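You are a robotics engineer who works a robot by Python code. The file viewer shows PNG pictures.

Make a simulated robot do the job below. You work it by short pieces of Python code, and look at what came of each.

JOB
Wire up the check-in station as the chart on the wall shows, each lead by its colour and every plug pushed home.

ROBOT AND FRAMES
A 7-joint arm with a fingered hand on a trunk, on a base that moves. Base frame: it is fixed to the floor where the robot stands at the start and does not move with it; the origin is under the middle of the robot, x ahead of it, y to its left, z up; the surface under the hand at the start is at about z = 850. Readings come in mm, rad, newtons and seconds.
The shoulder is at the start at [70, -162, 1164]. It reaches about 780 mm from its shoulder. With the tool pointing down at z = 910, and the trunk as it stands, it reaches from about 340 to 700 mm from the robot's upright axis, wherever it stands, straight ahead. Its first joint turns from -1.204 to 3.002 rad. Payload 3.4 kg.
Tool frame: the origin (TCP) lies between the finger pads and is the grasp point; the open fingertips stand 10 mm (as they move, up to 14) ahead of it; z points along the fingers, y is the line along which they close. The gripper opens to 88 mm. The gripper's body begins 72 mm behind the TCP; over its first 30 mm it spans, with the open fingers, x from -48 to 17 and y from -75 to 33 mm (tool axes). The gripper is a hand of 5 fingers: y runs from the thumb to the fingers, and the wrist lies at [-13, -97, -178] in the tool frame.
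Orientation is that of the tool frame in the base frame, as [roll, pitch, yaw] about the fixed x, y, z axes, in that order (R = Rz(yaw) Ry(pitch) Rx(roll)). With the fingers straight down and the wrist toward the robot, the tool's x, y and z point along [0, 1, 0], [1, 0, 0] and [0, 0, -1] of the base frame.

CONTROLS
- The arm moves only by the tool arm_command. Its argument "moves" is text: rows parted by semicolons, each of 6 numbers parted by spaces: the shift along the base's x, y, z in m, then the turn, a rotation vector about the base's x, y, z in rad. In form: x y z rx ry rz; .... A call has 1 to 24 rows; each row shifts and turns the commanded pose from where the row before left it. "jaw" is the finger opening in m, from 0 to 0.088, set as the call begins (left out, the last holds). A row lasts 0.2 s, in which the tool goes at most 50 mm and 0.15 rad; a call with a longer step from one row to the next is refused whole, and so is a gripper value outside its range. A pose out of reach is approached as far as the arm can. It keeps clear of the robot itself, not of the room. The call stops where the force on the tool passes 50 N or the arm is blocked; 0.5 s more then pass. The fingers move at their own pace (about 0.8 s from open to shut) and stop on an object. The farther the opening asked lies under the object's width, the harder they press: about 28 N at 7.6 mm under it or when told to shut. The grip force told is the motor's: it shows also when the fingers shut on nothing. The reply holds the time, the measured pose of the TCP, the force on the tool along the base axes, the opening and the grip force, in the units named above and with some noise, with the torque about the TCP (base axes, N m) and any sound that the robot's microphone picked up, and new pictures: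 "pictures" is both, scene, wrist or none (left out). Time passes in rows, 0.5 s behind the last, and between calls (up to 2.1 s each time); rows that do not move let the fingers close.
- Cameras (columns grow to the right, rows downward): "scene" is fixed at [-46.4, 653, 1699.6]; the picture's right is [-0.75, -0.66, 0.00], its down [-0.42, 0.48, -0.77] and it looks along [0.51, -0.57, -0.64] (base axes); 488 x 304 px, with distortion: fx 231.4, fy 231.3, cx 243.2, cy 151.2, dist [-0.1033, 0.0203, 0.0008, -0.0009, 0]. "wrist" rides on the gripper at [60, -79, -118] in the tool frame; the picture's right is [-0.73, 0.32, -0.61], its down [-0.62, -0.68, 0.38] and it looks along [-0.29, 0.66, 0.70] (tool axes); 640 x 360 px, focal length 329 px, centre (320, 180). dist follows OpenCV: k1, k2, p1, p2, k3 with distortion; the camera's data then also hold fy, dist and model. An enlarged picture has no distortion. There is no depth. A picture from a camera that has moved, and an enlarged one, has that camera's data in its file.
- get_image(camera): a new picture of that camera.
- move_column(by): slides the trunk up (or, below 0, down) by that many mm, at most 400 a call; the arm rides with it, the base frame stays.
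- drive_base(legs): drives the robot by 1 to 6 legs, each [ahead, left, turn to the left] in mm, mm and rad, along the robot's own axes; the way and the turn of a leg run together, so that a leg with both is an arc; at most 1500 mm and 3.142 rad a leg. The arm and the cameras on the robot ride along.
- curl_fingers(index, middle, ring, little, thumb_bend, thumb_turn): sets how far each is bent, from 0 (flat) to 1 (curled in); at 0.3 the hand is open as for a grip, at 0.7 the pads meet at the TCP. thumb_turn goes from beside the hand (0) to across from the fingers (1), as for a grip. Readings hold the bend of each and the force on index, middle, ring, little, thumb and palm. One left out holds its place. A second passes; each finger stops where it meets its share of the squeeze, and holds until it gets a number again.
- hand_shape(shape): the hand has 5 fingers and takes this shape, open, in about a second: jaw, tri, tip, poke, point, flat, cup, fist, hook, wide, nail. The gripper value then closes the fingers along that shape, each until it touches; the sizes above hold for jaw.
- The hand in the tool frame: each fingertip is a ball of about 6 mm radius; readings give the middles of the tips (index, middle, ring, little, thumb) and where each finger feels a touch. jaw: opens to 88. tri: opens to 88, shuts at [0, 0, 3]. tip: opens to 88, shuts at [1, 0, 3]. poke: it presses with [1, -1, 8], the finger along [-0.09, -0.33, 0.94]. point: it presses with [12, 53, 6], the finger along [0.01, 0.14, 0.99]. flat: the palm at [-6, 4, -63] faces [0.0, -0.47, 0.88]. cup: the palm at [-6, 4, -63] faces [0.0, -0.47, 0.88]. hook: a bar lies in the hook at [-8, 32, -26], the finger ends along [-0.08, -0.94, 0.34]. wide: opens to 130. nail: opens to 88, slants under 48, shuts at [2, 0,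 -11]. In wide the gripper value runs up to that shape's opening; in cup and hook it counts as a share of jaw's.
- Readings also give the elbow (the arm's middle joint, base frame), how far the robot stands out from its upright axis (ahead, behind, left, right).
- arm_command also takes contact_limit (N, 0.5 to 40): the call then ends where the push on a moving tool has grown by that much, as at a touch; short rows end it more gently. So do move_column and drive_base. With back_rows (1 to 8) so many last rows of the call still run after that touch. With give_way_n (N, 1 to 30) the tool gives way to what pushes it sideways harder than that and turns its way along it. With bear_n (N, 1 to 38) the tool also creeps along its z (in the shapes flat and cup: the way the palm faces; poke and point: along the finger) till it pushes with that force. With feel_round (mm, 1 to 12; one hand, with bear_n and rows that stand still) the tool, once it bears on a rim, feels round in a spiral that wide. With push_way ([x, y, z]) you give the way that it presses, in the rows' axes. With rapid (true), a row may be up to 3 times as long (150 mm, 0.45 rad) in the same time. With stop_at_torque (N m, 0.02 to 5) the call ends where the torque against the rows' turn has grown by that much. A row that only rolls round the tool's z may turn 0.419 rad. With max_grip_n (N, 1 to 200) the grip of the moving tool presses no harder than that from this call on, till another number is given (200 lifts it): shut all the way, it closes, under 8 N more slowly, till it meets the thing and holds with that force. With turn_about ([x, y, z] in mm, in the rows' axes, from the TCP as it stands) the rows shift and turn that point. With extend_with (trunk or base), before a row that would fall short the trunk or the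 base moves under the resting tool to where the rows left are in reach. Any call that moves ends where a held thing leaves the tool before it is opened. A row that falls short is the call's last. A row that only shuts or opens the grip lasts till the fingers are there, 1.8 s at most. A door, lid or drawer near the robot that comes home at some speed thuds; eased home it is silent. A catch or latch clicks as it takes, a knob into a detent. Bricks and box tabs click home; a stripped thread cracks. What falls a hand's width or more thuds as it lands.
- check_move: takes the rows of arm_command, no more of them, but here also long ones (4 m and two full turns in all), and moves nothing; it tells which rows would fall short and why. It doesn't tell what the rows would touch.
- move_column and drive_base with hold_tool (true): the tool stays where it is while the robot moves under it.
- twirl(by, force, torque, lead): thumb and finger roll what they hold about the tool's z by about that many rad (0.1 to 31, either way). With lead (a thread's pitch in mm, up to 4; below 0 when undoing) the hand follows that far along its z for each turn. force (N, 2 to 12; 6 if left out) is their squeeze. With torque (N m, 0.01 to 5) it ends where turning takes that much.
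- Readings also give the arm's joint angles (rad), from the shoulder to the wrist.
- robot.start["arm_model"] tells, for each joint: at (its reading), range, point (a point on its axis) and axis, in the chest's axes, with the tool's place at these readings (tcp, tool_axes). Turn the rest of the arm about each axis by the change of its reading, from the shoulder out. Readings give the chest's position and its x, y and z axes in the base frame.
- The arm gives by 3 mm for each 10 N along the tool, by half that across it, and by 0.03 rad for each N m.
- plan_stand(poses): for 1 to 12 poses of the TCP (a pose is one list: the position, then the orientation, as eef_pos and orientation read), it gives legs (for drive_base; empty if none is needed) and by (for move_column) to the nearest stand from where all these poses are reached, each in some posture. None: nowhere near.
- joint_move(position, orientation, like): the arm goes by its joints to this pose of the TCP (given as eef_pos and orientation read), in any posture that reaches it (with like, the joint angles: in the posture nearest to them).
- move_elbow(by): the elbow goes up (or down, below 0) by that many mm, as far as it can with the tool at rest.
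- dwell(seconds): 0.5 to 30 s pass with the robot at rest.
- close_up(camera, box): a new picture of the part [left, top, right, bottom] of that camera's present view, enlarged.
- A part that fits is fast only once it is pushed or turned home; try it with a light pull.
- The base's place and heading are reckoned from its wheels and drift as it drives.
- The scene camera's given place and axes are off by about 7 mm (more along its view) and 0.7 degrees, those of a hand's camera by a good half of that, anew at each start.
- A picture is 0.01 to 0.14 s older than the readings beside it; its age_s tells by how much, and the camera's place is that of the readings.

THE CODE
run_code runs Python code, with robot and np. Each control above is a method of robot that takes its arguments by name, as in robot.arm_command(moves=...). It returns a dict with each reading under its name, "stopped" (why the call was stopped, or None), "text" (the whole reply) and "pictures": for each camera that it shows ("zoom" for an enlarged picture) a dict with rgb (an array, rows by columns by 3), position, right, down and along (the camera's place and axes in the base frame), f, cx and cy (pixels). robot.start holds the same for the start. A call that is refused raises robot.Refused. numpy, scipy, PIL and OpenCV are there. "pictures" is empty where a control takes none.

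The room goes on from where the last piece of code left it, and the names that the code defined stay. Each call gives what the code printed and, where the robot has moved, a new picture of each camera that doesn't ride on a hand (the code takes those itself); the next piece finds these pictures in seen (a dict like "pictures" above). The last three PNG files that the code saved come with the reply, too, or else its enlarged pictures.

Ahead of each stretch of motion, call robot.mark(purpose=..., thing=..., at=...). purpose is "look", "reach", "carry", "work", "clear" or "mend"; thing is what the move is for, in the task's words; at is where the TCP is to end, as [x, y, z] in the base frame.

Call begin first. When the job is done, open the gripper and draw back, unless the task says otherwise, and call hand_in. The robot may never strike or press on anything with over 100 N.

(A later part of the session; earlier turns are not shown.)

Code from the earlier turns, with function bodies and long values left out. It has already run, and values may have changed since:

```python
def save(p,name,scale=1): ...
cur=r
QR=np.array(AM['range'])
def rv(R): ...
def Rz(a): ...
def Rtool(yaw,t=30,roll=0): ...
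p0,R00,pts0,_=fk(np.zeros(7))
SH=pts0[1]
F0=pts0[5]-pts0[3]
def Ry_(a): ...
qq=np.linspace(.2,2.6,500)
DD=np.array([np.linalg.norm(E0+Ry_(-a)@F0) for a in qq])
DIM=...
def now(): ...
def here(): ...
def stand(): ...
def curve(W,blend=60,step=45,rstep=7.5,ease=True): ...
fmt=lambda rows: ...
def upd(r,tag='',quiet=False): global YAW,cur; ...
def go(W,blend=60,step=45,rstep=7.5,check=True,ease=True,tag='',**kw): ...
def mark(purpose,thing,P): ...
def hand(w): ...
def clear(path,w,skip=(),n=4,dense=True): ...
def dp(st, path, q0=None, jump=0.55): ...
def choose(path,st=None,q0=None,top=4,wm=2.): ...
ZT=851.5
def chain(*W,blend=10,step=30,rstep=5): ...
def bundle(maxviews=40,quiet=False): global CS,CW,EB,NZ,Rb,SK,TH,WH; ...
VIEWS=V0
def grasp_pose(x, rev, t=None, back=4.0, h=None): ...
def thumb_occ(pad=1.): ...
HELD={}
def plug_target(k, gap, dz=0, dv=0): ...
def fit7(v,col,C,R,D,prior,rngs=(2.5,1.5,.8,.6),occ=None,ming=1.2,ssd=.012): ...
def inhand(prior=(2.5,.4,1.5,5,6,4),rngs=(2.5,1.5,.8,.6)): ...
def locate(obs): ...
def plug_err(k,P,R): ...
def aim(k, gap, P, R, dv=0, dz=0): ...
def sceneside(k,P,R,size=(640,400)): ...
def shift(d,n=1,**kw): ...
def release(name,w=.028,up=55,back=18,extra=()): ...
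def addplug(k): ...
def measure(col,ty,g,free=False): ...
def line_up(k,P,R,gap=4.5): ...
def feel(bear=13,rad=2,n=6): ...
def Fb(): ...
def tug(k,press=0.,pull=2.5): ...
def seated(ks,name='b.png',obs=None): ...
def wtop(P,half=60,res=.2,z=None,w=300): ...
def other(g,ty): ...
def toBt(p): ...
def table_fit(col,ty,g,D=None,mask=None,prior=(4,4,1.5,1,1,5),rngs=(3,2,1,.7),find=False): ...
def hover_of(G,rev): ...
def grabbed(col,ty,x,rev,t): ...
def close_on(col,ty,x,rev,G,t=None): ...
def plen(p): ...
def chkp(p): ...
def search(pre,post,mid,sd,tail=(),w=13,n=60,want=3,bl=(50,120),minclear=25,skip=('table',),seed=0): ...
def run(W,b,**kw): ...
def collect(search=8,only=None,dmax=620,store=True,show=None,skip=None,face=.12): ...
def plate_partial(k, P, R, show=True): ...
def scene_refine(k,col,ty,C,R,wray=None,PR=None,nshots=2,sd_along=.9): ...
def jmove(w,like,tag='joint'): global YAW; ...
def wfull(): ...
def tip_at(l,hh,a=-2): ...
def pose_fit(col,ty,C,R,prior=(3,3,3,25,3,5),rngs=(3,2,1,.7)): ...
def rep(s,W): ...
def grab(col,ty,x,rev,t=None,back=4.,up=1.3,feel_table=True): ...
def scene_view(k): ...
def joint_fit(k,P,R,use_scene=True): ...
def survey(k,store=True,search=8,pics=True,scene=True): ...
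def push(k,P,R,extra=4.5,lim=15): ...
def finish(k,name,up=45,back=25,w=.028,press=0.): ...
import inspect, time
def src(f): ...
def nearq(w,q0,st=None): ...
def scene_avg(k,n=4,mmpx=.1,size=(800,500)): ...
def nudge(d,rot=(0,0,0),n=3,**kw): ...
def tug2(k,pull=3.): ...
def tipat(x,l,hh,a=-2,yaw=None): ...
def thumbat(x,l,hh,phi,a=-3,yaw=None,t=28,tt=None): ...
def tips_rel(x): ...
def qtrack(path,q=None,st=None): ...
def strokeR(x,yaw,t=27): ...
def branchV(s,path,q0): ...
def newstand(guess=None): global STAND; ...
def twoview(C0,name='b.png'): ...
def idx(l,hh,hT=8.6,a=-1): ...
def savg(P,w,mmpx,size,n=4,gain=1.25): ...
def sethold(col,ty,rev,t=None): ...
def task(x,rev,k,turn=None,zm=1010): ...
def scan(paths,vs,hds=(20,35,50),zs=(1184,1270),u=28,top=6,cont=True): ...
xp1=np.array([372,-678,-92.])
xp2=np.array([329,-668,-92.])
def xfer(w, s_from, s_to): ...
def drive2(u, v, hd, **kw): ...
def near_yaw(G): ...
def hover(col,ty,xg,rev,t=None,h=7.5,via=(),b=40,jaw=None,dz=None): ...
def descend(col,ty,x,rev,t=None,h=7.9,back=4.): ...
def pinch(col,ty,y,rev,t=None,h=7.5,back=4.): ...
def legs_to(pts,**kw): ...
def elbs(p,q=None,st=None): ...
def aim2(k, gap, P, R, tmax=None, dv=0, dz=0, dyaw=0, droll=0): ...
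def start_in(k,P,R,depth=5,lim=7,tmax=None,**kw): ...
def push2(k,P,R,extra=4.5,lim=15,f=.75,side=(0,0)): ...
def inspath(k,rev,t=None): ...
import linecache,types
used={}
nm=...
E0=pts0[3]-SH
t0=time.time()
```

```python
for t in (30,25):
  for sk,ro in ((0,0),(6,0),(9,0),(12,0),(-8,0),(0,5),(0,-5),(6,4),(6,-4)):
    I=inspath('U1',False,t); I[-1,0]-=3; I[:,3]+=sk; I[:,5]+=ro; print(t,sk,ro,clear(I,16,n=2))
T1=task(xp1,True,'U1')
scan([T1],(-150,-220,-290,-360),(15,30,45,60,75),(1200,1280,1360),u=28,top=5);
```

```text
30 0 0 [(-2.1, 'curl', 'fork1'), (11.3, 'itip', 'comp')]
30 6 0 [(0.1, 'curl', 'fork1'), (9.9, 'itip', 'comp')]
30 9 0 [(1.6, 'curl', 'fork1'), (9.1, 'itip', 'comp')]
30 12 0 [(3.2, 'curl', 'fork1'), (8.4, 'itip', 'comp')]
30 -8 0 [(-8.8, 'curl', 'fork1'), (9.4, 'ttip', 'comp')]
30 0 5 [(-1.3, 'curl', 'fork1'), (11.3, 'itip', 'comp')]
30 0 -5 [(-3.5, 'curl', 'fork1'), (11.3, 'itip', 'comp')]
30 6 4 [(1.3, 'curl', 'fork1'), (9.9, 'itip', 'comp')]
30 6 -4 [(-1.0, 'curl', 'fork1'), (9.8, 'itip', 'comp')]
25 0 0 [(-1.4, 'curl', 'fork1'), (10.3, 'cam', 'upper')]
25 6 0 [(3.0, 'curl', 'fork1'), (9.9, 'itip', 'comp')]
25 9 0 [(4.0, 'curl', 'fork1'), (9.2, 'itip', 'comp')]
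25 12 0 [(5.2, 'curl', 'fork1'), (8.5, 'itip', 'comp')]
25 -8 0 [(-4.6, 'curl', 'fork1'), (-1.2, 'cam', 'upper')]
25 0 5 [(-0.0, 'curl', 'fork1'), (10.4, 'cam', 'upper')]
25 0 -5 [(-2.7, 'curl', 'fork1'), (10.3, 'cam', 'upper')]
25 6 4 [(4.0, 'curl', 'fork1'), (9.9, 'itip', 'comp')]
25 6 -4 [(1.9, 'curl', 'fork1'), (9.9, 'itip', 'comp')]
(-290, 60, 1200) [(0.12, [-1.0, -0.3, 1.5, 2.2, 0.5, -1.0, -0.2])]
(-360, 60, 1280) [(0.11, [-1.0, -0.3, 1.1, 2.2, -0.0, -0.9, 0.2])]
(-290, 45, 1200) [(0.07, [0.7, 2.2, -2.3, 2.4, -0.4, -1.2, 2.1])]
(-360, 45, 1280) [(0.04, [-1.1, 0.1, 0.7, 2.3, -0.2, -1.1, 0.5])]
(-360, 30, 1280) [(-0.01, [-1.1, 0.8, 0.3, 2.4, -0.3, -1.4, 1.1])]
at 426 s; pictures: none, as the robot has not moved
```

```python
def task2(x,rev,k,t=None,sk=0,turn=None,zm=1010):
    I=inspath(k,rev,t); G=grasp_pose(x,rev,t,h=7.4); d=((x[2]+180)%360-180) if turn is None else turn; G[3]=I[0,3]+d
    M=(G+I[0])/2; M[2]=max(zm,I[0,2]+30); M[0]=min(M[0],560)
    T=np.array([hover_of(G,rev),G,G+[0,0,110,0,0,0],M,I[0]+[-35,0,45,0,0,0],*I]); T[:,3]+=sk; return T
T1=task2(xp1,False,'U1',25,7); T2=task2(xp2,False,'pad'); print(T1.round(0),T2.round(0),clear(T2[:2],30,n=3),clear(T1[:2],30,n=3))
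o=scan([T1,T2],(-240,-300,-360,-420),(30,45,60),(1184,1250),u=26,top=8)
```

```text
[[ 370. -640.  897.  -88.   25.    0.]
 [ 368. -666.  861.  -88.   25.    0.]
 [ 368. -666.  971.  -88.   25.    0.]
 [ 526. -600. 1010.  -40.   25.    0.]
 [ 649. -535.  958.    7.   25.    0.]
 [ 684. -535.  913.    7.   25.   -0.]
 [ 706. -535.  879.    7.   25.   -0.]
 [ 723. -535.  879.    7.   25.   -0.]] [[ 341. -632.  897. -115.   30.    0.]
 [ 330. -656.  861. -115.   30.    0.]
 [ 330. -656.  971. -115.   30.    0.]
 [ 515. -706. 1039.  -57.   30.    0.]
 [ 665. -757. 1054.    0.   30.    0.]
 [ 700. -757. 1009.    0.   30.   -0.]
 [ 722. -757.  975.    0.   30.   -0.]
 [ 739. -757.  975.    0.   30.   -0.]] [(15.6, 'curl', 'table'), (37.7, 'curl', 'nut2'), (44.0, 'palm', 'table')] [(20.1, 'curl', 'table'), (33.4, 'curl', 'nut2'), (49.8, 'palm', 'table')]
(-360, 60, 1250) [(0.44, [2.3, 1.2, 2.1, 1.9, -0.7, 0.4, 0.3]), (0.43, [2.1, 1.2, 2.1, 1.8, 0.0, 0.6, 0.1])]
(-300, 45, 1184) [(0.45, [1.3, 0.5, 2.0, 2.0, -1.9, -0.9, 1.8]), (0.41, [1.8, 0.8, 2.1, 1.9, 0.5, 0.8, -0.5])]
(-300, 45, 1250) [(0.39, [1.1, 0.4, 2.1, 1.9, -1.8, -1.0, 1.9]), (0.38, [-0.4, 1.9, -1.1, 1.7, -0.8, 0.9, 0.7])]
(-360, 60, 1184) [(0.38, [1.2, 0.6, 2.1, 2.1, -1.9, -1.0, 1.7]), (0.39, [1.5, 0.8, 2.1, 2.0, -2.2, -1.0, 2.4])]
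(-300, 60, 1184) [(0.5, [1.6, 1.0, 2.1, 1.9, 1.0, 0.7, -1.3]), (0.36, [1.3, 1.0, 2.1, 1.8, -2.2, -1.1, 2.3])]
(-300, 30, 1250) [(0.36, [1.2, 0.1, 2.0, 1.9, -1.8, -1.0, 2.0]), (0.34, [1.4, 0.3, 2.2, 1.8, -2.2, -1.0, 2.6])]
(-360, 45, 1184) [(0.34, [1.3, 0.2, 1.9, 2.1, -1.9, -1.1, 1.8]), (0.4, [1.6, 0.5, 2.1, 2.0, 0.9, 1.0, -0.6])]
(-360, 45, 1250) [(0.39, [1.2, 0.3, 2.1, 2.0, -1.8, -1.0, 2.0]), (0.33, [-0.8, 2.0, -0.8, 1.9, -0.7, 0.8, 0.8])]
at 426 s; pictures: none, as the robot has not moved
```

```python
st=stand(); h=here(); print(st,h,cur['joint angles'])
for S1 in [(26,-300,45,1249),(26,-310,52,1249),(26,-330,60,1249)]:
    print(S1); c1=chain(*T1); c2=chain(*T2)
    qs=choose(c1,S1,top=4); print(' p2:'); 
    a=dp(S1,c2); ok=a[1]>.2; print(np.unique(np.round(a[0][ok][:,[0,2,5]]),axis=0).tolist())
```

```text
(np.float64(20.624858706474935), np.float64(-715.970795632391), np.float64(45.50397873908297), 1247.0) [ 694.46 -693.39  936.3   180.81  -31.6    -5.26] [0.129, 1.367, -0.454, 1.508, -1.333, 0.384, 1.881]
(26, -300, 45, 1249)
0 [-0.09  1.86 -1.29  1.87 -1.31  0.93  0.74] m 0.26 dq 1.1 off 81 zmin 839 elb z 1179 v -572 [(-32.6, 'index', 'frame')]
1 [-0.86  2.02 -0.85  1.87 -0.93  0.61  0.51] m 0.26 dq 1.4 off 84 zmin 835 elb z 1179 v -568 [(-33.0, 'thumb', 'frame')]
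2 [ 0.66  1.86 -1.82  1.87 -1.48  1.17  0.78] m 0.24 dq 1.4 off 69 zmin 860 elb z 1179 v -609 [(-31.8, 'curl', 'frame')]
3 [ 1.11  0.4   2.12  1.87 -1.78 -1.01  1.87] m 0.39 dq 2.6 off 616 zmin 898 elb z 1103 v -552 [(22.2, 'ttip', 'upper')]
 p2:
[[-1.0, -1.0, 1.0], [0.0, -2.0, 1.0], [0.0, -1.0, 1.0], [1.0, -2.0, 1.0], [1.0, 2.0, -1.0], [1.0, 2.0, 1.0], [2.0, 2.0, -1.0], [2.0, 2.0, 1.0]]
(26, -310, 52, 1249)
0 [ 0.08  1.87 -1.59  1.87 -1.24  0.82  0.68] m 0.38 dq 1.2 off 93 zmin 829 elb z 1179 v -545 [(-33.0, 'thumb', 'frame')]
1 [ 0.85  1.95 -2.08  1.87 -1.46  1.11  0.76] m 0.30 dq 1.6 off 76 zmin 865 elb z 1179 v -597 [(-32.1, 'index', 'frame')]
2 [ 2.44  1.2   2.06  1.87 -0.88  0.56  0.45] m 0.46 dq 2.5 off 788 zmin 898 elb z 1179 v -511 [(30.6, 'ttip', 'upper')]
3 [ 1.03  0.51  2.17  1.87 -1.72 -1.04  1.83] m 0.34 dq 2.6 off 629 zmin 898 elb z 1100 v -511 [(34.4, 'ttip', 'upper')]
 p2:
[[-1.0, -1.0, 1.0], [-0.0, -2.0, 1.0], [-0.0, -1.0, 1.0], [1.0, -2.0, 1.0], [1.0, 2.0, -1.0], [1.0, 2.0, 1.0], [2.0, 2.0, 1.0]]
(26, -330, 60, 1249)
0 [ 0.06  1.87 -1.76  1.87 -1.07  0.65  0.58] m 0.37 dq 1.3 off 108 zmin 814 elb z 1179 v -510 [(-35.1, 'thumb', 'frame')]
1 [-0.64  1.88 -1.27  1.87 -0.68  0.47  0.29] m 0.37 dq 1.6 off 118 zmin 801 elb z 1179 v -491 [(-27.9, 'thumb', 'frame')]
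2 [ 0.76  1.98 -2.19  1.87 -1.36  0.94  0.73] m 0.37 dq 1.7 off 91 zmin 851 elb z 1179 v -567 [(-31.7, 'thumb', 'frame')]
3 [ 2.34  1.24  1.97  1.87 -0.55  0.43  0.18] m 0.49 dq 2.4 off 788 zmin 898 elb z 1179 v -470 [(43.8, 'itip', 'r1f2')]
 p2:
[[0.0, -2.0, 1.0], [-0.0, -1.0, 1.0], [1.0, -2.0, 1.0], [2.0, 2.0, 1.0]]
at 426 s; pictures: none, as the robot has not moved
```

```python
S1=(26,-310,52,1249); Wp=[h+[-35,-12,50,3,2,2],np.r_[585,-740,1065,205,-15,0]]; p=curve([h]+Wp,50,45,7.8); Q,E=elbs(p); print(chkp(p),E[:,1].min(),Q[-1].round(2),clear(p[1:],29,n=2))
w2=xfer(Wp[-1],st,S1); print(w2,clear([Wp[-1],w2],29,n=2))
if E[:,1].min()>-995:
    mark('reach','purple plug',T1[1]); run(Wp,50,tag='up'); drive2(24,-310,52)
    obs=collect(search=18); 
    if obs: bundle(quiet=True)
    print(stand(),here()); save(wfull(),'a.png')
```

```text
every row is in reach -983.1197749980167 [ 0.21  1.93 -0.63  1.72 -0.49  0.85  1.34] [(43.3, 'curl', 'plugcam'), (49.2, 'index', 'plugcam')]
[ 589.47 -270.02 1067.    211.5   -15.      0.  ] [(135.9, 'ttip', 'pinB'), (138.7, 'itip', 'pinB')]
up t=428 [ 585.2 -741.2 1064.3  205.1  -15.1   -0.4] F [-0.8 -0.   0.2] w 29.1 gf 0.0 q [ 0.22  1.92 -0.63  1.74 -0.51  0.84  1.35]  
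drive t=431 [ 586.7 -265.3 1064.4  212.2  -15.2   -0.3] F [-1.   0.  -0.7] w 29.1 gf 0.1 q [ 0.22  1.92 -0.63  1.74 -0.51  0.84  1.35]  
stand [  25.2 -307.1   52.2 1247.5]
plates []
(np.float64(25.18866583744022), np.float64(-307.08020921045886), np.float64(52.15028916260052), 1247.5) [ 586.72 -265.29 1064.4   212.21  -15.24   -0.31]
at 431 s; pictures: scene, a.png
```

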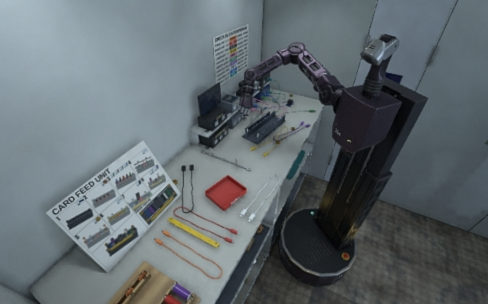

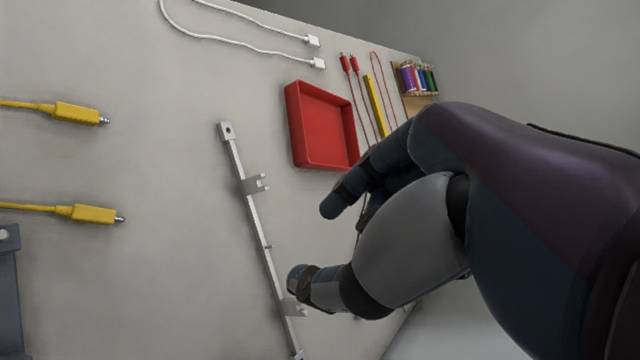

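```python
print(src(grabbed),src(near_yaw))
SKEW=0.
def grasp_pose(x,rev,t=None,back=4.,h=None):
    t=(35 if rev else 30) if t is None else t; yaw=x[2]+(180 if rev else 0)+SKEW; tt=-t if rev else t; R=Rtool(yaw,tt)
    ball=np.array([x[0],x[1],ZT+6.6 if h is None else ZT+h])-back*Rz(x[2])[:,0]
    return np.r_[ball-R@[0,0,2.6],yaw,tt,0]
SKEW=7.; G=near_yaw(grasp_pose(xp1,False,25,h=7.5)); Hv=hover_of(G,False); h=here(); print(G,Hv)
SKEW=0.; I1=inspath('U1',False,25); I1[:,3]+=367; SKEW=7.
for mid in ([470,-470,1040,245,8,0],[500,-480,1040,240,15,0],[500,-500,1040,250,20,0]):
    via=[np.array(mid,float),Hv+[12,20,55,0,0,0]]; p=curve([h]+via+[Hv],80,45,7.8); full=np.vstack([p,chain(G,G+[0,10,120,0,0,0],np.r_[520,-610,1020,320,25,0],I1[0]+[-35,0,45,0,0,0],*I1)]); Q,E=elbs(full)
    print(chkp(np.vstack([p,G]))[:200],clear(p[1:],30,n=1),Q[[len(p),-1]].round(2),np.min(np.minimum(Q-QR[:,0],QR[:,1]-Q)).round(2))
```

```text
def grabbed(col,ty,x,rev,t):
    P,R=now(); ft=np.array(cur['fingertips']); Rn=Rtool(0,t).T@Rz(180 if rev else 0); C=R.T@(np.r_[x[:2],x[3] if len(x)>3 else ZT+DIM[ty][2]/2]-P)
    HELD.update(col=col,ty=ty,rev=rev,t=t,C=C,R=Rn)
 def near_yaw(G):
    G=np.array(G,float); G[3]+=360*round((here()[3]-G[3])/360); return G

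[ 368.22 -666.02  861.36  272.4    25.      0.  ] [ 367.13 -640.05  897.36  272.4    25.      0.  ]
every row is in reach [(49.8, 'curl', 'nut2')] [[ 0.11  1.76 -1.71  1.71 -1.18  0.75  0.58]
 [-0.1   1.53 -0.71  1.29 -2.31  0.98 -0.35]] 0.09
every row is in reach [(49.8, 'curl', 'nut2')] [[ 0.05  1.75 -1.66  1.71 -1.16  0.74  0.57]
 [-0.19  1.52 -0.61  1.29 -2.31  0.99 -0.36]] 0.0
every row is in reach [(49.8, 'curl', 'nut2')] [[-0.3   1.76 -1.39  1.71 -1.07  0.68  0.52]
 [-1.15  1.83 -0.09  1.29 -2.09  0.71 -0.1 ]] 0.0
at 431 s; pictures: scene
```

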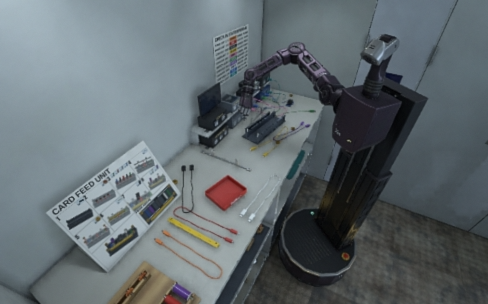

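```python
def grabbed(col,ty,x,rev,t):
    P,R=now(); Rn=R.T@Rz(x[2]); C=R.T@(np.r_[x[:2],x[3] if len(x)>3 else ZT+DIM[ty][2]/2]-P)
    HELD.update(col=col,ty=ty,rev=rev,t=t,C=C,R=Rn)
x=hover('purple','U',xp1,False,t=25,via=[np.array([470,-470,1040,245,8,0.]),Hv+[12,20,55,0,0,0]],b=80,jaw=.028)
```

```text
every row is in reach [(49.8, 'curl', 'nut2'), (51.2, 'ttip', 'nut2')] [(20.2, 'curl', 'table'), (33.6, 'curl', 'nut2')]
hover t=434 [ 366.3 -640.1  895.7  272.3   25.1    0.3] F [-1.  -0.2  0. ] w 29.1 gf 0.1 q [-0.1   1.89 -1.48  1.89 -1.19  0.74  0.67]  
plug [ 366.7  -670.03  -96.37] z -0.6 tilt [0.42 0.12] err 0.021 n 198
moved by [-1.24  1.08 -1.76]
at 434 s; pictures: scene, b.png
```

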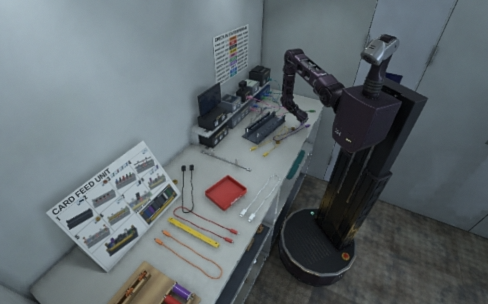

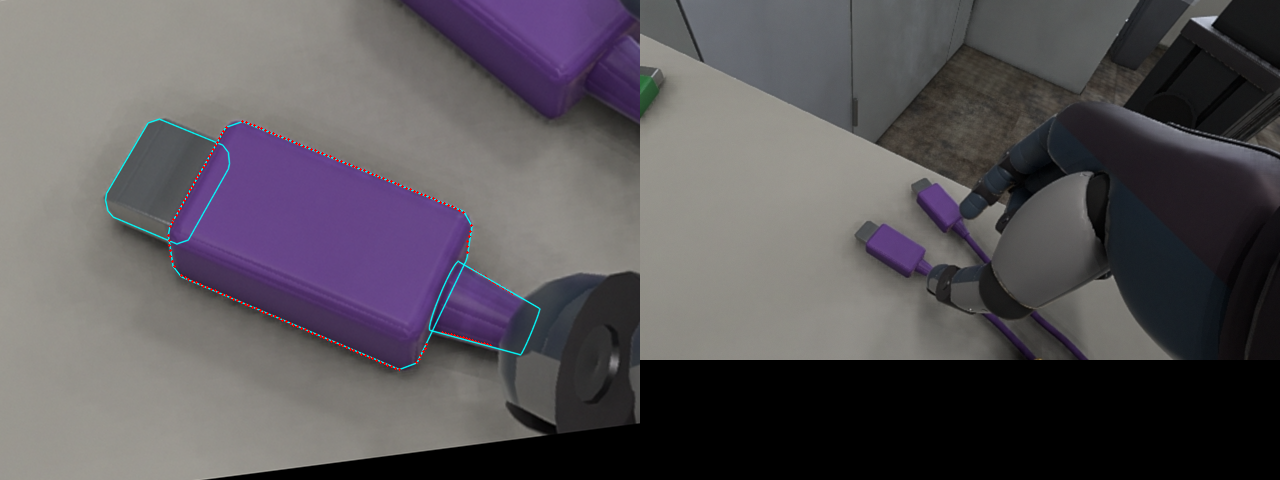

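```python
y,G=descend('purple','U',x,False,t=25)
```

```text
down t=436 [ 366.8 -664.1  863.2  270.9   25.1   -0.2] F [ 0.4  0.1 -0.4] w 29.1 gf 0.1 q [-0.1   1.77 -1.54  1.73 -1.11  0.72  0.56]  
plug [ 367.33 -669.7   -96.74] z -0.7 tilt [0.12 0.31] err 0.008 n 134
index [ -2.3 -20.7   8.8] thumb [-6.8 19.6 10.1]
at 436 s; pictures: scene, b.png
```

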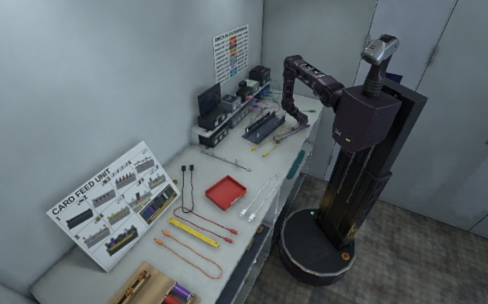

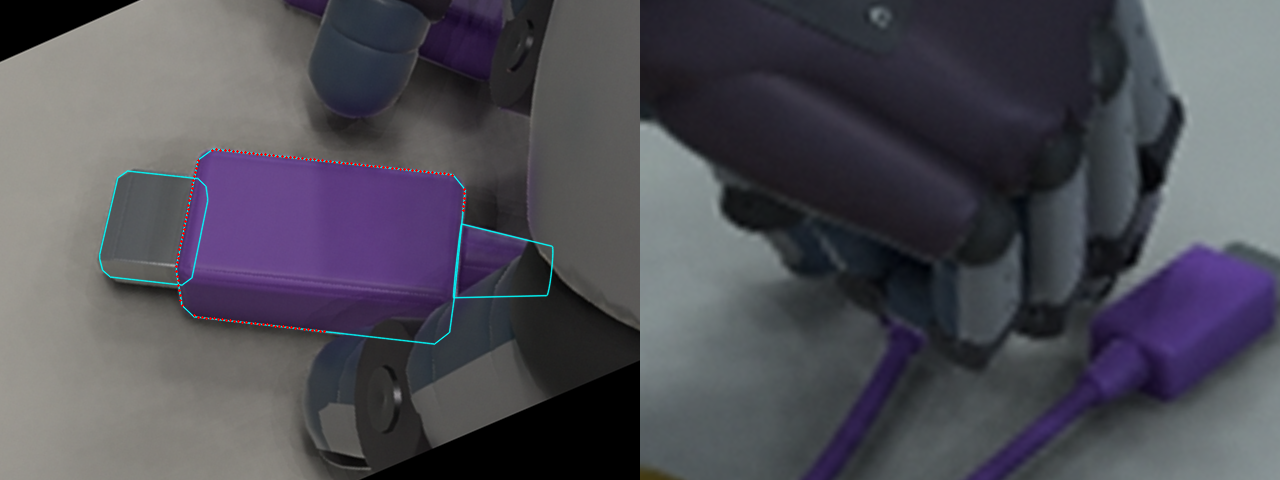

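```python
pinch('purple','U',y,False,t=25,h=7.2)
Hv=plug_target('U1',22,34); Hv[3]+=360*round((367-Hv[3])/360); h=here(); print(Hv)
def fixyaw(w,ref): w=np.array(w,float); w[3]+=360*round((ref-w[3])/360); return w
tail=[fixyaw(plug_target('U1',4),367),fixyaw(plug_target('U1',-12),367)]
Wp=[h+[6,12,105,6,0,0],np.r_[490,-625,1025,315,25,0],Hv+[-30,-5,62,-4,0,0],Hv]; p=curve([h]+Wp,50,45,7.8); pp=np.vstack([p]+tail); Q,E=elbs(pp)
print(chkp(pp),clear(p[2:],16,n=3),clear([Hv]+tail,16,n=3),Q[-1].round(2),np.min(np.minimum(Q-QR[:,0],QR[:,1]-Q)).round(2))
```

```text
grip t=437 [ 367.8 -665.9  862.6  269.9   25.    -0.3] F [ 0.3 -0.5  0.2] w 11.9 gf 17.7 q [-0.09  1.76 -1.54  1.7  -1.08  0.73  0.55]  mean force: [0.1, 0.02, 0.33] | touch: [[0.4, 6.0, 2.3], -, -, -, [0.0, -11.3, 2.1]]
in hand: ball [-4.79  0.09  1.72] rpy [ 1.32  0.65 -3.72] scale -0.2 sd [0.05 0.34 0.58 2.32 0.58 0.37] err 0.015 n 142
in hand: ball [-4.78  0.03  1.59] rpy [ 1.43  0.66 -3.66] scale -0.3 sd [0.05 0.34 0.56 2.37 0.61 0.39] err 0.016 n 135
[1.2, 9.0, 2.7] [-0.2, -14.5, 2.1]
[ 687.05 -537.27  913.57  363.66   25.61   -1.45]
every row is in reach [(18.3, 'ttip', 'fork1'), (19.4, 'thumb', 'fork1'), (26.1, 'itip', 'fork1')] [(2.8, 'curl', 'fork1'), (9.4, 'itip', 'comp'), (10.4, 'index', 'comp')] [-0.44  1.43 -0.21  1.28 -2.41  1.13 -0.41] 0.28
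at 437 s; pictures: scene, b.png
```

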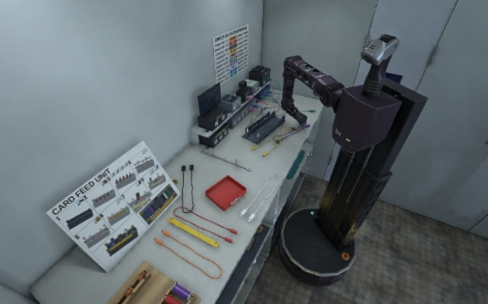

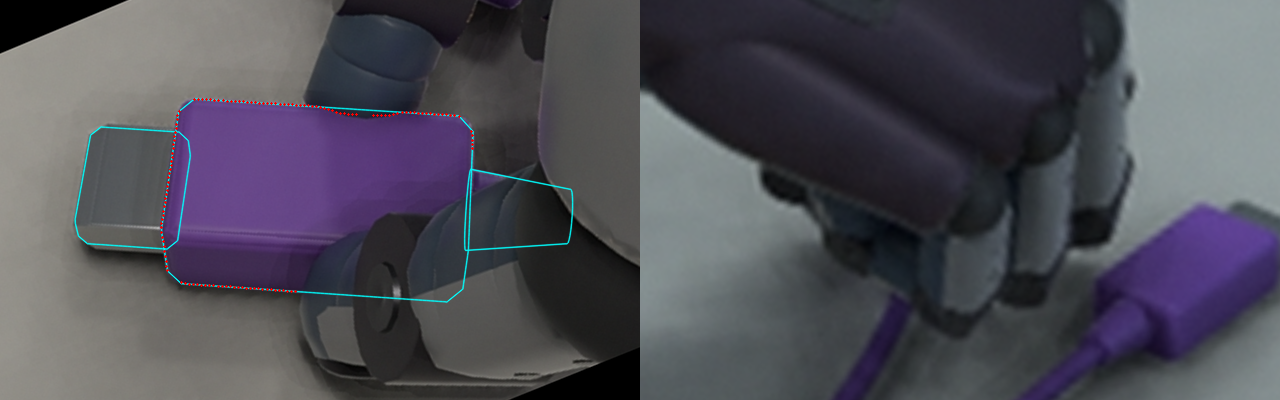

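```python
Wp=[h+[8,8,135,8,0,0],np.r_[500,-625,1035,318,25,0],Hv+[-35,-8,70,-6,0,0]]
mark('carry','purple plug',tail[0]); run(Wp,50,tag='carry')
save(savg([480,-520,880],200,.42,(1200,800),2),'a.png'); save(wfull(),'c.png')
```

```text
carry t=442 [ 653.5 -547.   980.3  357.5   25.3   -1.2] F [-1.1  0.2  0. ] w 10.1 gf 18.2 q [-0.35  2.1  -0.86  1.8  -2.02  0.84  0.13]  touch: [[1.0, 5.2, 2.8], -, -, -, [-0.7, -11.4, 1.7]]
at 441 s; pictures: scene, a.png, c.png
```

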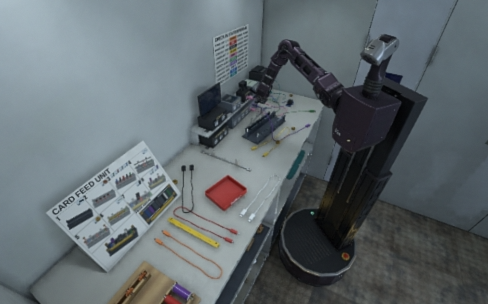

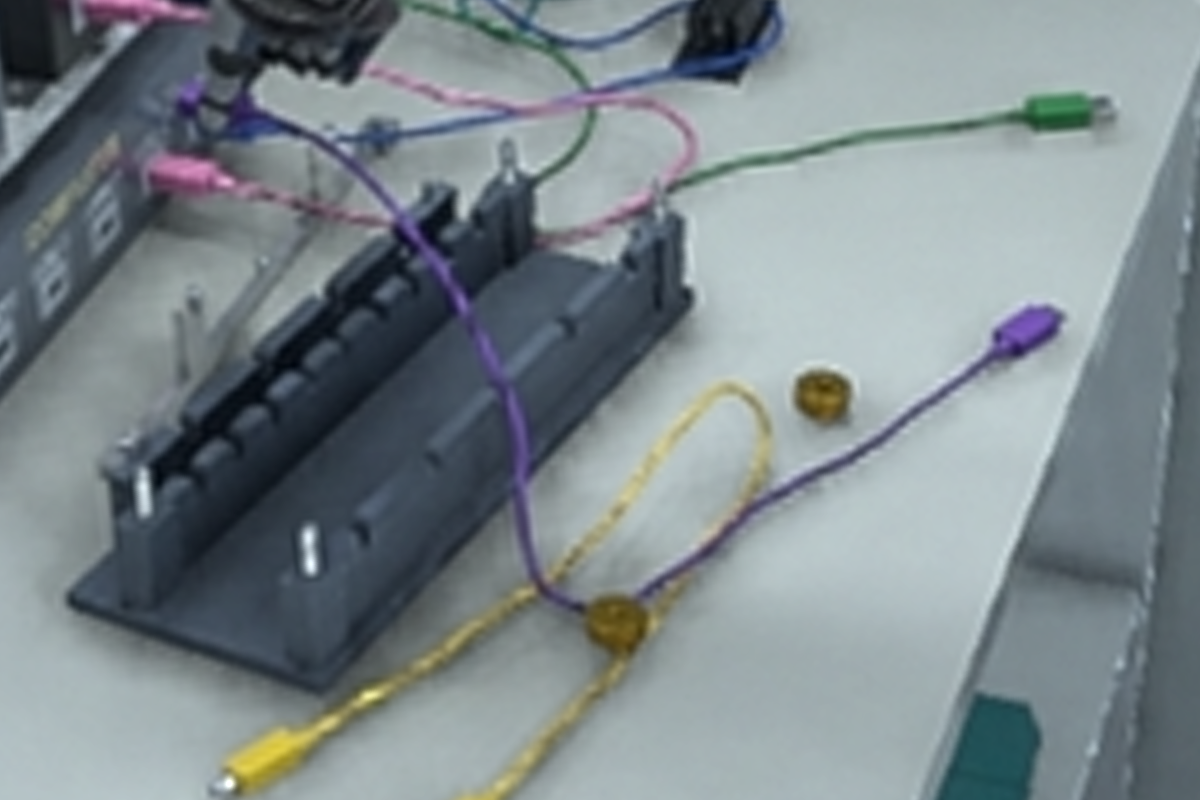

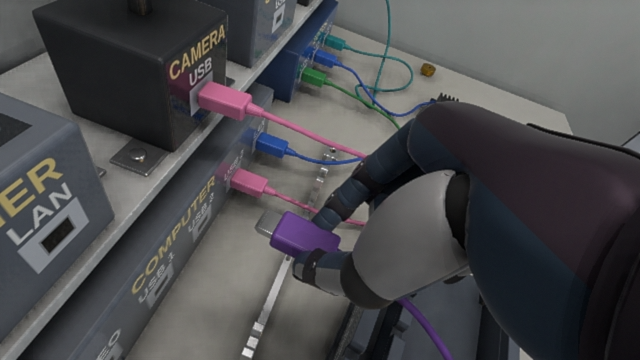

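```python
inhand(); obs=collect(search=14); bundle(quiet=True); P,R=locate(obs)
Hv=fixyaw(aim('U1',20,P,R,dz=30),363); print(Hv,clear([Hv],16,n=2))
go([Hv],step=25,tag='hover'); inhand(); P,R=survey('U1',search=8)
```

```text
in hand: ball [-4.97  0.11  1.59] rpy [ 1.46 -0.88 -2.88] scale -0.4 sd [0.05 0.35 0.56 3.05 0.62 0.42] err 0.021 n 136
plates ['U1', 'U2', 'nL']
CW [-2.16  1.43 -2.01  0.83 -2.56  6.02] sd [0.42 0.23 0.47 0.6  0.34 0.41] WH [27.13 19.17] EB [-0.02 -0.13] stand [-4.19  2.07  4.97] rms [0.5, 0.3, 0.4, 0.2, 0.3, 0.3, 0.5, 0.4, 0.3, 0.3, 0.4, 0.5, 0.5, 0.4, 0.4, 0.3, 0.6, 0.3, 0.4, 0.3, 0.3, 0.8, 0.3, 0.5, 0.5, 0.2]
hand by picture - by reading [-0.36  1.82 -0.56] [-0.03 -0.08  0.01] rms 0.1
[ 689.44 -539.08  910.16  362.88   24.     -1.41] [(18.5, 'ttip', 'fork1'), (18.8, 'thumb', 'fork1')]
hover t=443 [ 689.6 -539.7  910.3  362.8   24.1   -1.7] F [-0.9 -0.6  0.2] w 10.1 gf 17.9 q [-0.52  1.8  -0.55  1.54 -2.15  0.95 -0.06]  touch: [[1.0, 6.0, 2.5], -, -, -, [-0.4, -11.3, 2.3]]
in hand: ball [-5.01  0.04  1.49] rpy [ 0.95  0.73 -2.62] scale -0.6 sd [0.04 0.35 0.56 2.58 0.62 0.38] err 0.017 n 136
in hand: ball [-5.    0.06  1.5 ] rpy [ 1.66  0.69 -2.61] scale -0.5 sd [0.04 0.34 0.57 2.48 0.61 0.39] err 0.018 n 136
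plates ['U1', 'U2', 'nL']
hand by picture - by reading [-0.68  1.44 -1.47] [0.06 0.08 0.07] rms 0.4
nose - socket [-20.15  -0.87  28.49] plug rpy [0.01 1.66 0.24]
tips [1.2, 9.0, 2.7] [-0.2, -14.5, 2.1]
at 443 s; pictures: scene, b.png
```

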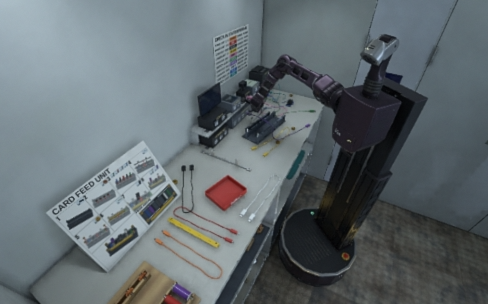

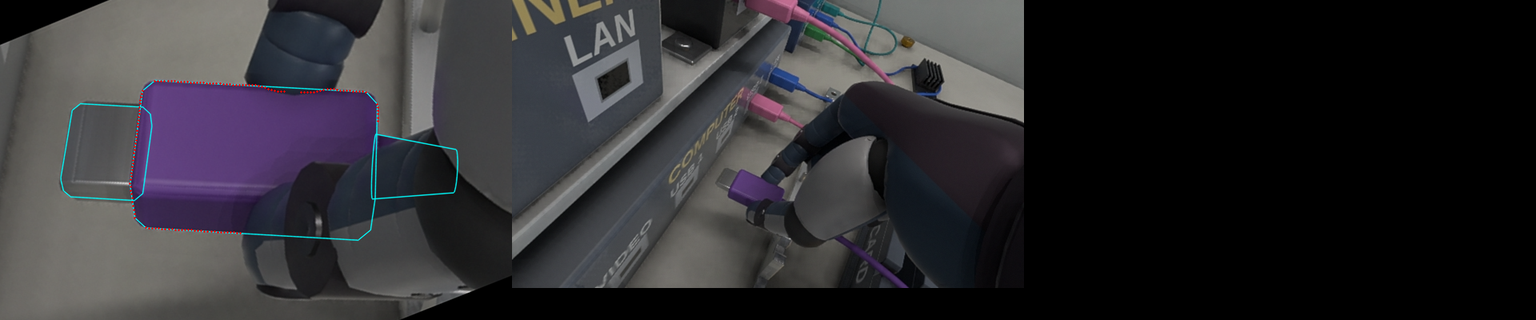

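```python
bundle(quiet=True); P,R=locate(VIEWS[-1]['obs']); A=aim('U1',4.5,P,R); print(A,clear([here(),A+[-3,0,12,0,0,0],A,A+[14,0,0,0,0,0]],12,n=3))
go([A+[-3,0,12,0,0,0],A],blend=8,step=12,tag='line up'); P,R=survey('U1',search=5)
save(savg([675,-530,890],40,.12,(900,700),3),'a.png')
```

```text
CW [-2.2   1.45 -1.98  1.04 -2.62  6.01] sd [0.42 0.23 0.47 0.57 0.33 0.4 ] WH [27.14 19.17] EB [-0.02 -0.13] stand [-4.54  2.85  4.24] rms [0.5, 0.3, 0.4, 0.2, 0.3, 0.3, 0.5, 0.4, 0.3, 0.3, 0.4, 0.5, 0.5, 0.4, 0.4, 0.3, 0.6, 0.3, 0.4, 0.3, 0.3, 0.8, 0.3, 0.5, 0.5, 0.3, 0.3]
hand by picture - by reading [-0.05  1.18 -1.49] [0.06 0.09 0.11] rms 0.2
[ 704.64 -538.57  880.88  362.48   25.74   -1.74] [(3.6, 'curl', 'fork1'), (12.2, 'itip', 'comp'), (13.2, 'index', 'comp')]
line up t=444 [ 702.9 -537.6  881.3  362.7   25.7   -1.8] F [-1.9 -1.  -0.5] w 10.2 gf 18.1 q [-0.53  1.56 -0.3   1.41 -2.33  1.1  -0.21]  touch: [[0.2, 6.1, 3.1], -, -, -, [1.1, -11.3, 2.6]]
in hand: ball [-5.   -0.13  1.83] rpy [ 1.66  5.57 -4.39] scale -0.5 sd [0.04 0.35 0.55 1.6  0.63 0.37] err 0.017 n 137
plates ['U1', 'U2']
hand by picture - by reading [ 0.54  1.87 -0.78] [ 0.13 -0.1   0.24] rms 0.5
nose - socket [-5.45  0.92 -0.95] plug rpy [-0.14  4.71 -1.53]
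joint: change [-0.15 -0.38 -0.78 -1.4   0.36  0.68] scale -0.0 grow -0.01 dP [ 0.05  0.1  -0.1 ] n 133 47
nose - socket [-5.63  0.93 -1.96] plug rpy [-1.5   5.09 -0.79]
tips [1.2, 9.0, 2.7] [1.2, -14.2, 1.4]
at 445 s; pictures: scene, b.png, a.png
```

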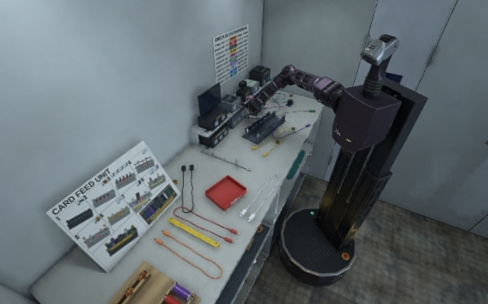

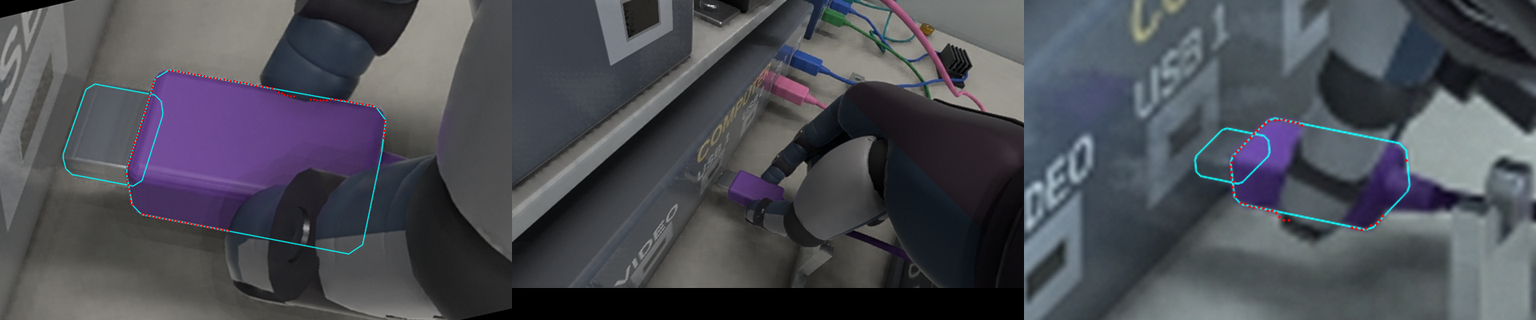

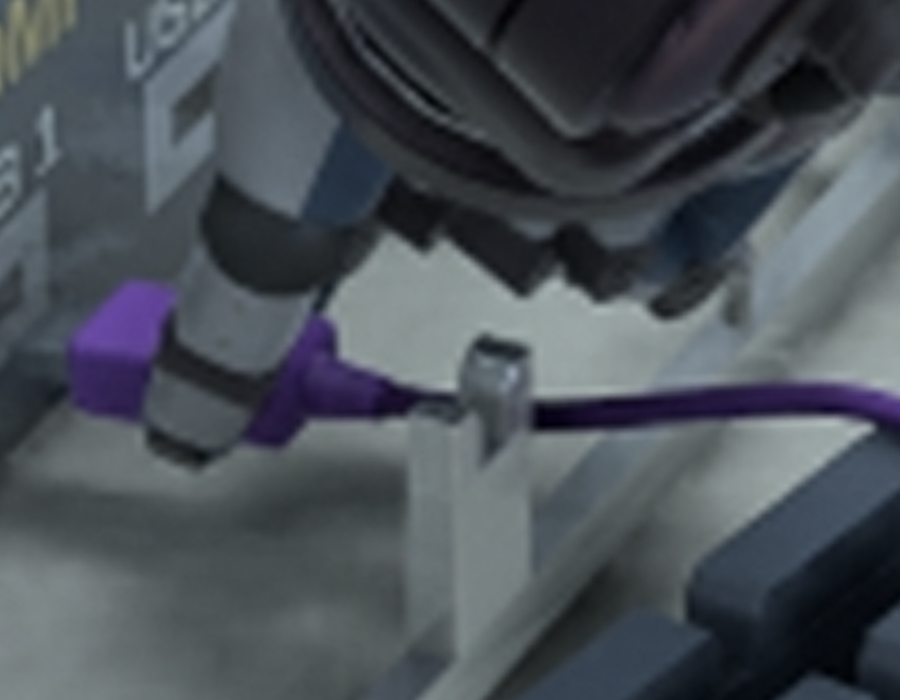

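```python
P,R=survey('U1',store=False,search=5)
def aim2(k,gap,P,R,tmax=None,dv=0,dz=0,dyaw=0,droll=0,t=None):
    A=aim(k,gap,P,R,dv,dz); nose=HELD['C']+HELD['R'][:,0]*(DIM[HELD['ty']][0]/2+DIM[HELD['ty']][4]); N=A[:3]+Rtool(*A[3:])@nose; B=A.copy()
    if tmax is not None: B[4]=min(A[4],tmax)
    if t is not None: B[4]=t
    B[3]+=dyaw; B[5]+=droll; B[:3]=N-Rtool(*B[3:])@nose; return B
for t in (26,28,30): A=aim2('U1',2,P,R,t=t); print(A,clear([A,A+[11,0,-1,0,0,0]],12,n=2))
```

```text
in hand: ball [-4.81  0.03  2.21] rpy [ 0.46  5.84 -3.56] scale -0.3 sd [0.09 0.34 0.58 1.66 0.63 0.4 ] err 0.013 n 135
plates ['U1', 'U2']
hand by picture - by reading [ 0.54  1.86 -0.79] [ 0.13 -0.1   0.24] rms 0.5
nose - socket [-5.69  1.09 -1.43] plug rpy [-1.35  4.96 -0.72]
joint: change [ 0.04 -0.21 -0.35 -0.15  0.15 -0.1 ] scale -0.0 grow -0.02 dP [ 0.06  0.1  -0.09] n 134 45
nose - socket [-5.63  0.93 -1.93] plug rpy [-1.5   5.11 -0.81]
tips [1.2, 9.0, 2.7] [1.2, -14.2, 1.4]
[ 706.5  -539.09  883.06  363.38   26.     -0.61] [(5.7, 'curl', 'fork1'), (13.1, 'itip', 'comp')]
[ 706.3  -539.11  882.    363.38   28.     -0.61] [(4.5, 'curl', 'fork1'), (13.2, 'itip', 'comp')]
[ 706.13 -539.13  880.93  363.38   30.     -0.61] [(2.7, 'curl', 'fork1'), (13.3, 'itip', 'comp')]
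at 445 s; pictures: b.png
```

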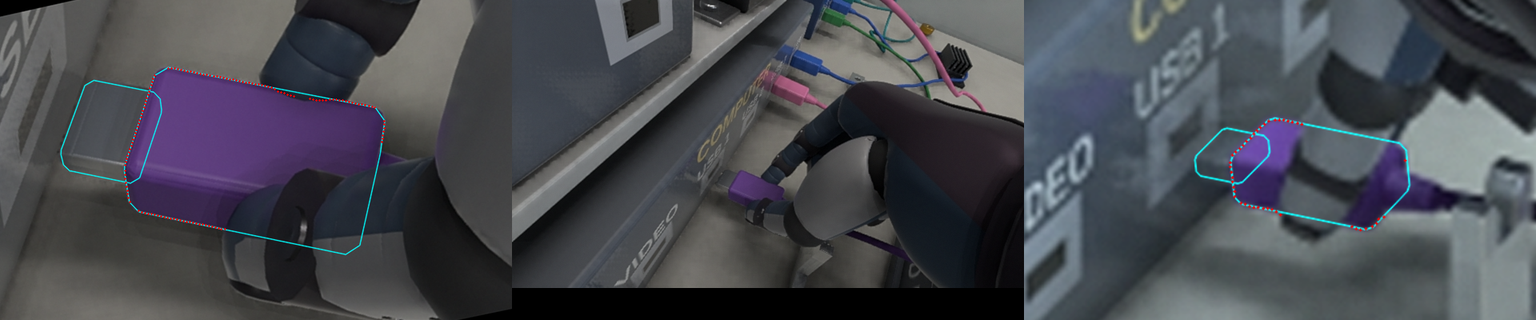

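```python
A=aim2('U1',2.2,P,R,t=29); go([A],step=3,rstep=2,tag='align'); P,R=survey('U1',store=False,search=5)
```

```text
align t=445 [ 706.4 -536.6  880.2  363.6   28.9   -0.6] F [-1.5 -0.4 -0.4] w 10.1 gf 17.5 q [-0.56  1.59 -0.34  1.43 -2.37  1.03 -0.09]  touch: [[1.4, 5.8, 2.7], -, -, -, [-0.3, -10.9, 1.6]]
in hand: ball [-5.33  0.05  1.9 ] rpy [ 0.61  6.32 -2.93] scale -0.0 sd [0.09 0.34 0.58 1.66 0.63 0.39] err 0.013 n 133
plates ['U1', 'U2']
hand by picture - by reading [-0.22  0.77 -0.46] [0.06 0.01 0.14] rms 0.8
nose - socket [-2.83  1.75 -1.21] plug rpy [0.1  2.43 0.87]
joint: change [-0.01 -0.01 -0.03 -0.2   0.11  0.01] scale 0.0 grow -0.01 dP [ 0.06  0.06 -0.04] n 134 48
nose - socket [-2.77  1.81 -1.32] plug rpy [-0.09  2.54  0.89]
tips [1.2, 9.0, 2.7] [-0.6, -13.8, 2.0]
at 446 s; pictures: scene, b.png
```

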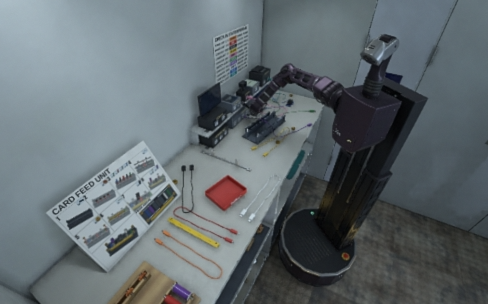

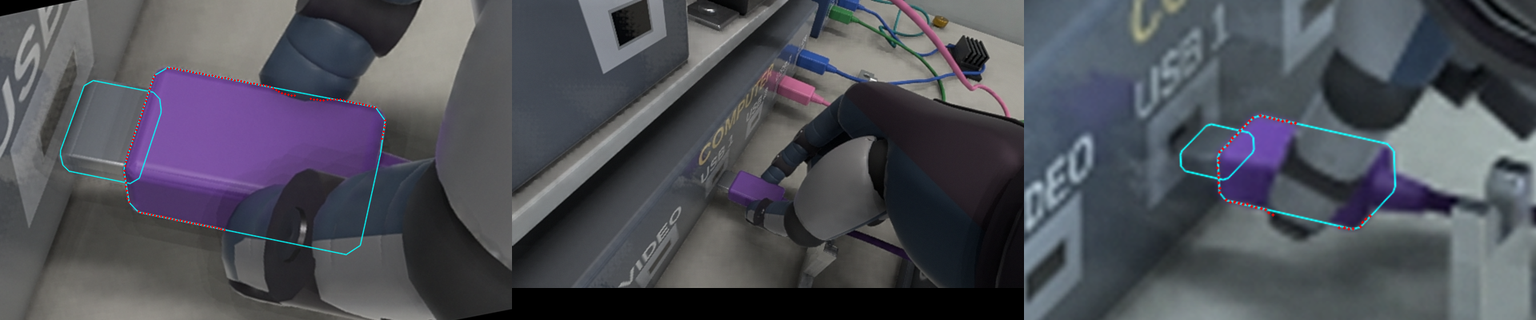

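```python
P,R=start_in('U1',P,R,depth=4.5,lim=6,t=29)
```

```text
nose - socket [-2.77  1.81 -1.32] plug rpy [-0.09  2.54  0.89]
start t=447 [ 712.1 -539.   883.7  362.7   29.    -0.4] F [-3.6 -0.5  0.5] w 10.0 gf 18.3 q [-0.55  1.57 -0.32  1.4  -2.36  1.04 -0.13]  touch: [[0.7, 5.7, 2.9], -, -, -, [-1.2, -9.3, 1.9]]
in hand: ball [-4.59  0.27  1.58] rpy [-1.39  9.52  1.93] scale -0.4 sd [0.08 0.34 0.58 1.6  0.59 0.35] err 0.013 n 128
plates ['U2']
hand by picture - by reading [ 0.11 -0.26 -0.87] [-0.11 -0.18  0.03] rms 0.5
partial plate [9, 21, 10, 24] [ 0.07 -0.24 -0.38  0.14 -0.25  0.39] sd [0.14 0.29 0.58]
nose - socket [ 1.65 -0.17  0.34] plug rpy [-2.07  5.24  4.57]
joint: change [-0.06 -0.05 -0.1  -0.77  0.46 -0.08] scale -0.3 grow -0.02 dP [ 0.02  0.05 -0.06] n 124 49
nose - socket [ 1.6  -0.22 -0.  ] plug rpy [-2.86  5.67  4.52]
tips [1.2, 9.0, 2.7] [-1.9, -14.6, 1.5]
at 447 s; pictures: scene, b.png
```

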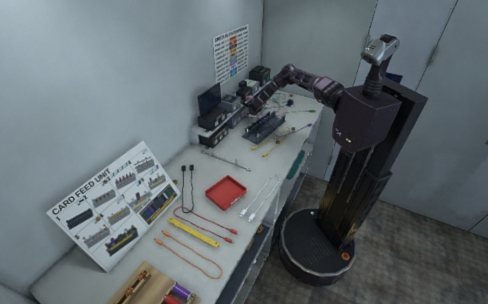

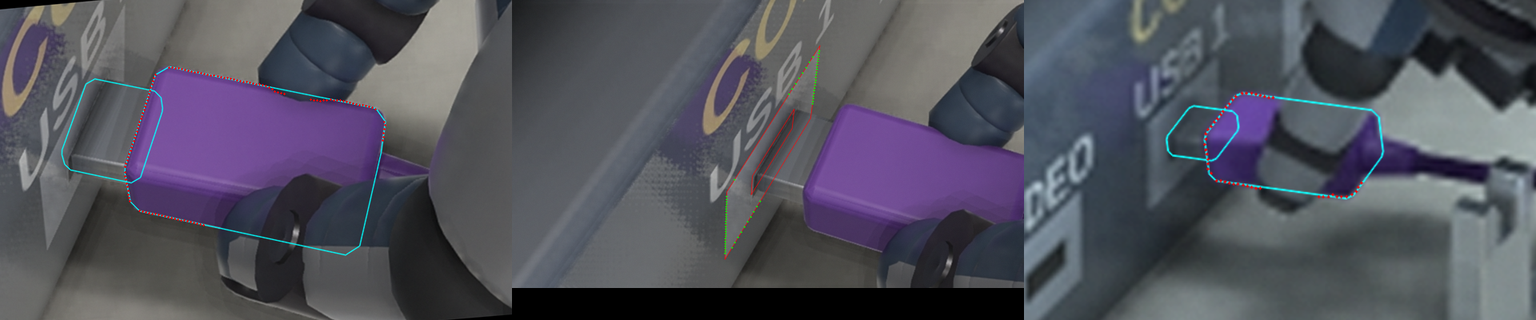

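```python
upd(robot.arm_command(moves=fmt(nudge([1.2,2.2,-2.6],n=3)+nudge([2.5,0,0],n=2)),contact_limit=7),'ease'); P,R=survey('U1',store=False,search=5)
```

```text
ease t=449 [ 713.6 -538.6  881.6  362.6   29.    -0.4] F [-6.  -0.6  1.2] w 10.2 gf 18.0 q [-0.51  1.49 -0.26  1.36 -2.42  1.09 -0.21]  touch: [[0.7, 6.1, 3.2], -, -, -, [0.0, -11.7, 0.9]]
in hand: ball [-3.68 -0.03  1.75] rpy [-0.08  4.96 -0.97] scale 0.0 sd [0.1  0.33 0.61 2.02 0.69 0.45] err 0.015 n 130
plates ['U2']
hand by picture - by reading [ 0.16  1.06 -1.4 ] [ 0.03 -0.08  0.09] rms 0.2
partial plate [9, 23, 9, 24] [ 0.09 -0.25 -0.5   0.08 -0.22  0.12] sd [0.14 0.31 0.59]
nose - socket [ 3.62  0.11 -0.2 ] plug rpy [-0.41  0.81  1.67]
joint: change [ 0.08  0.05  0.11  0.28  0.3  -0.22] scale -0.1 grow 0.01 dP [ 0.05  0.03 -0.  ] n 133 48
nose - socket [ 3.75  0.1  -0.22] plug rpy [-0.14  1.11  1.45]
tips [1.2, 9.0, 2.7] [-0.1, -13.6, 2.2]
at 449 s; pictures: scene, b.png
```

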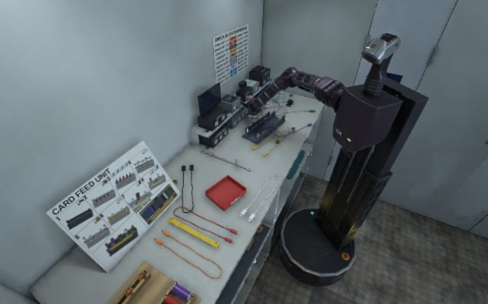

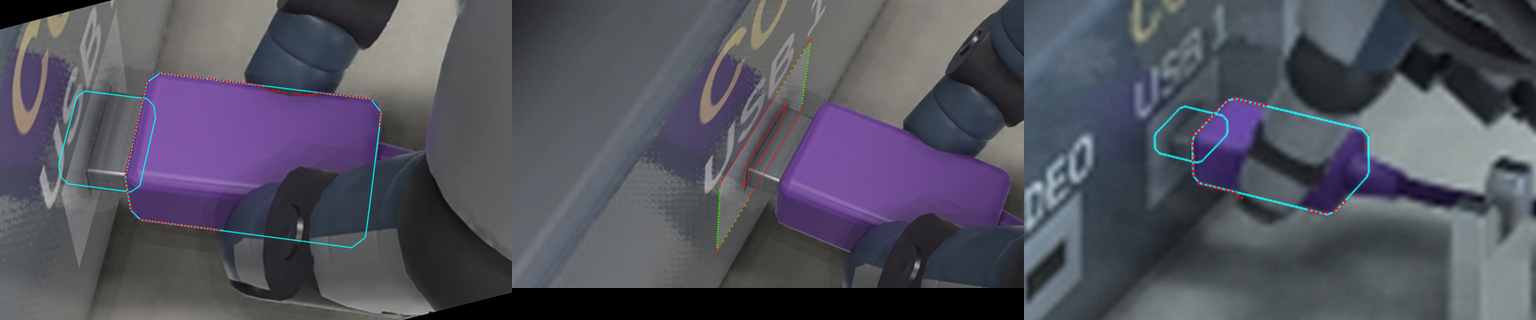

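```python
upd(robot.arm_command(moves=fmt(nudge([5,2.0,-.3],n=4)+nudge([5,.5,0],n=4)),contact_limit=12),'push'); P,R=survey('U1',store=False,search=5)
```

```text
push t=451 [ 721.5 -536.2  881.   362.3   29.    -0.3] F [-16.8  -1.8   1. ] w 10.2 gf 17.8 q [-0.4   1.42 -0.26  1.31 -2.45  1.13 -0.3 ]  touch: [[0.7, 6.6, 2.5], -, -, -, [-1.1, -9.9, 1.6]] | heard: snap
in hand: ball [-5.14  0.11  2.03] rpy [-9.01 -4.05  2.73] scale -0.1 sd [0.13 0.35 0.58 3.57 0.61 0.42] err 0.056 n 124
plates ['U2']
hand by picture - by reading [-0.95 -0.33 -1.45] [-0.18  0.12  0.18] rms 0.4
partial plate [6, 15, 5, 15] [ 0.02  0.05 -0.15  0.05 -0.31 -0.29] sd [0.15 0.45 0.81]
nose - socket [11.5   2.45  3.01] plug rpy [-9.44 -8.17  4.9 ]
joint: change [-0.38 -0.49 -1.26 -1.92  1.63 -0.73] scale 1.3 grow -0.37 dP [-0.28 -0.13 -0.04] n 123 50
nose - socket [11.18  1.19  1.17] plug rpy [-11.37  -6.69   3.89]
tips [1.2, 9.9, 3.3] [-1.1, -13.6, 2.3]
at 451 s; pictures: scene, b.png
```

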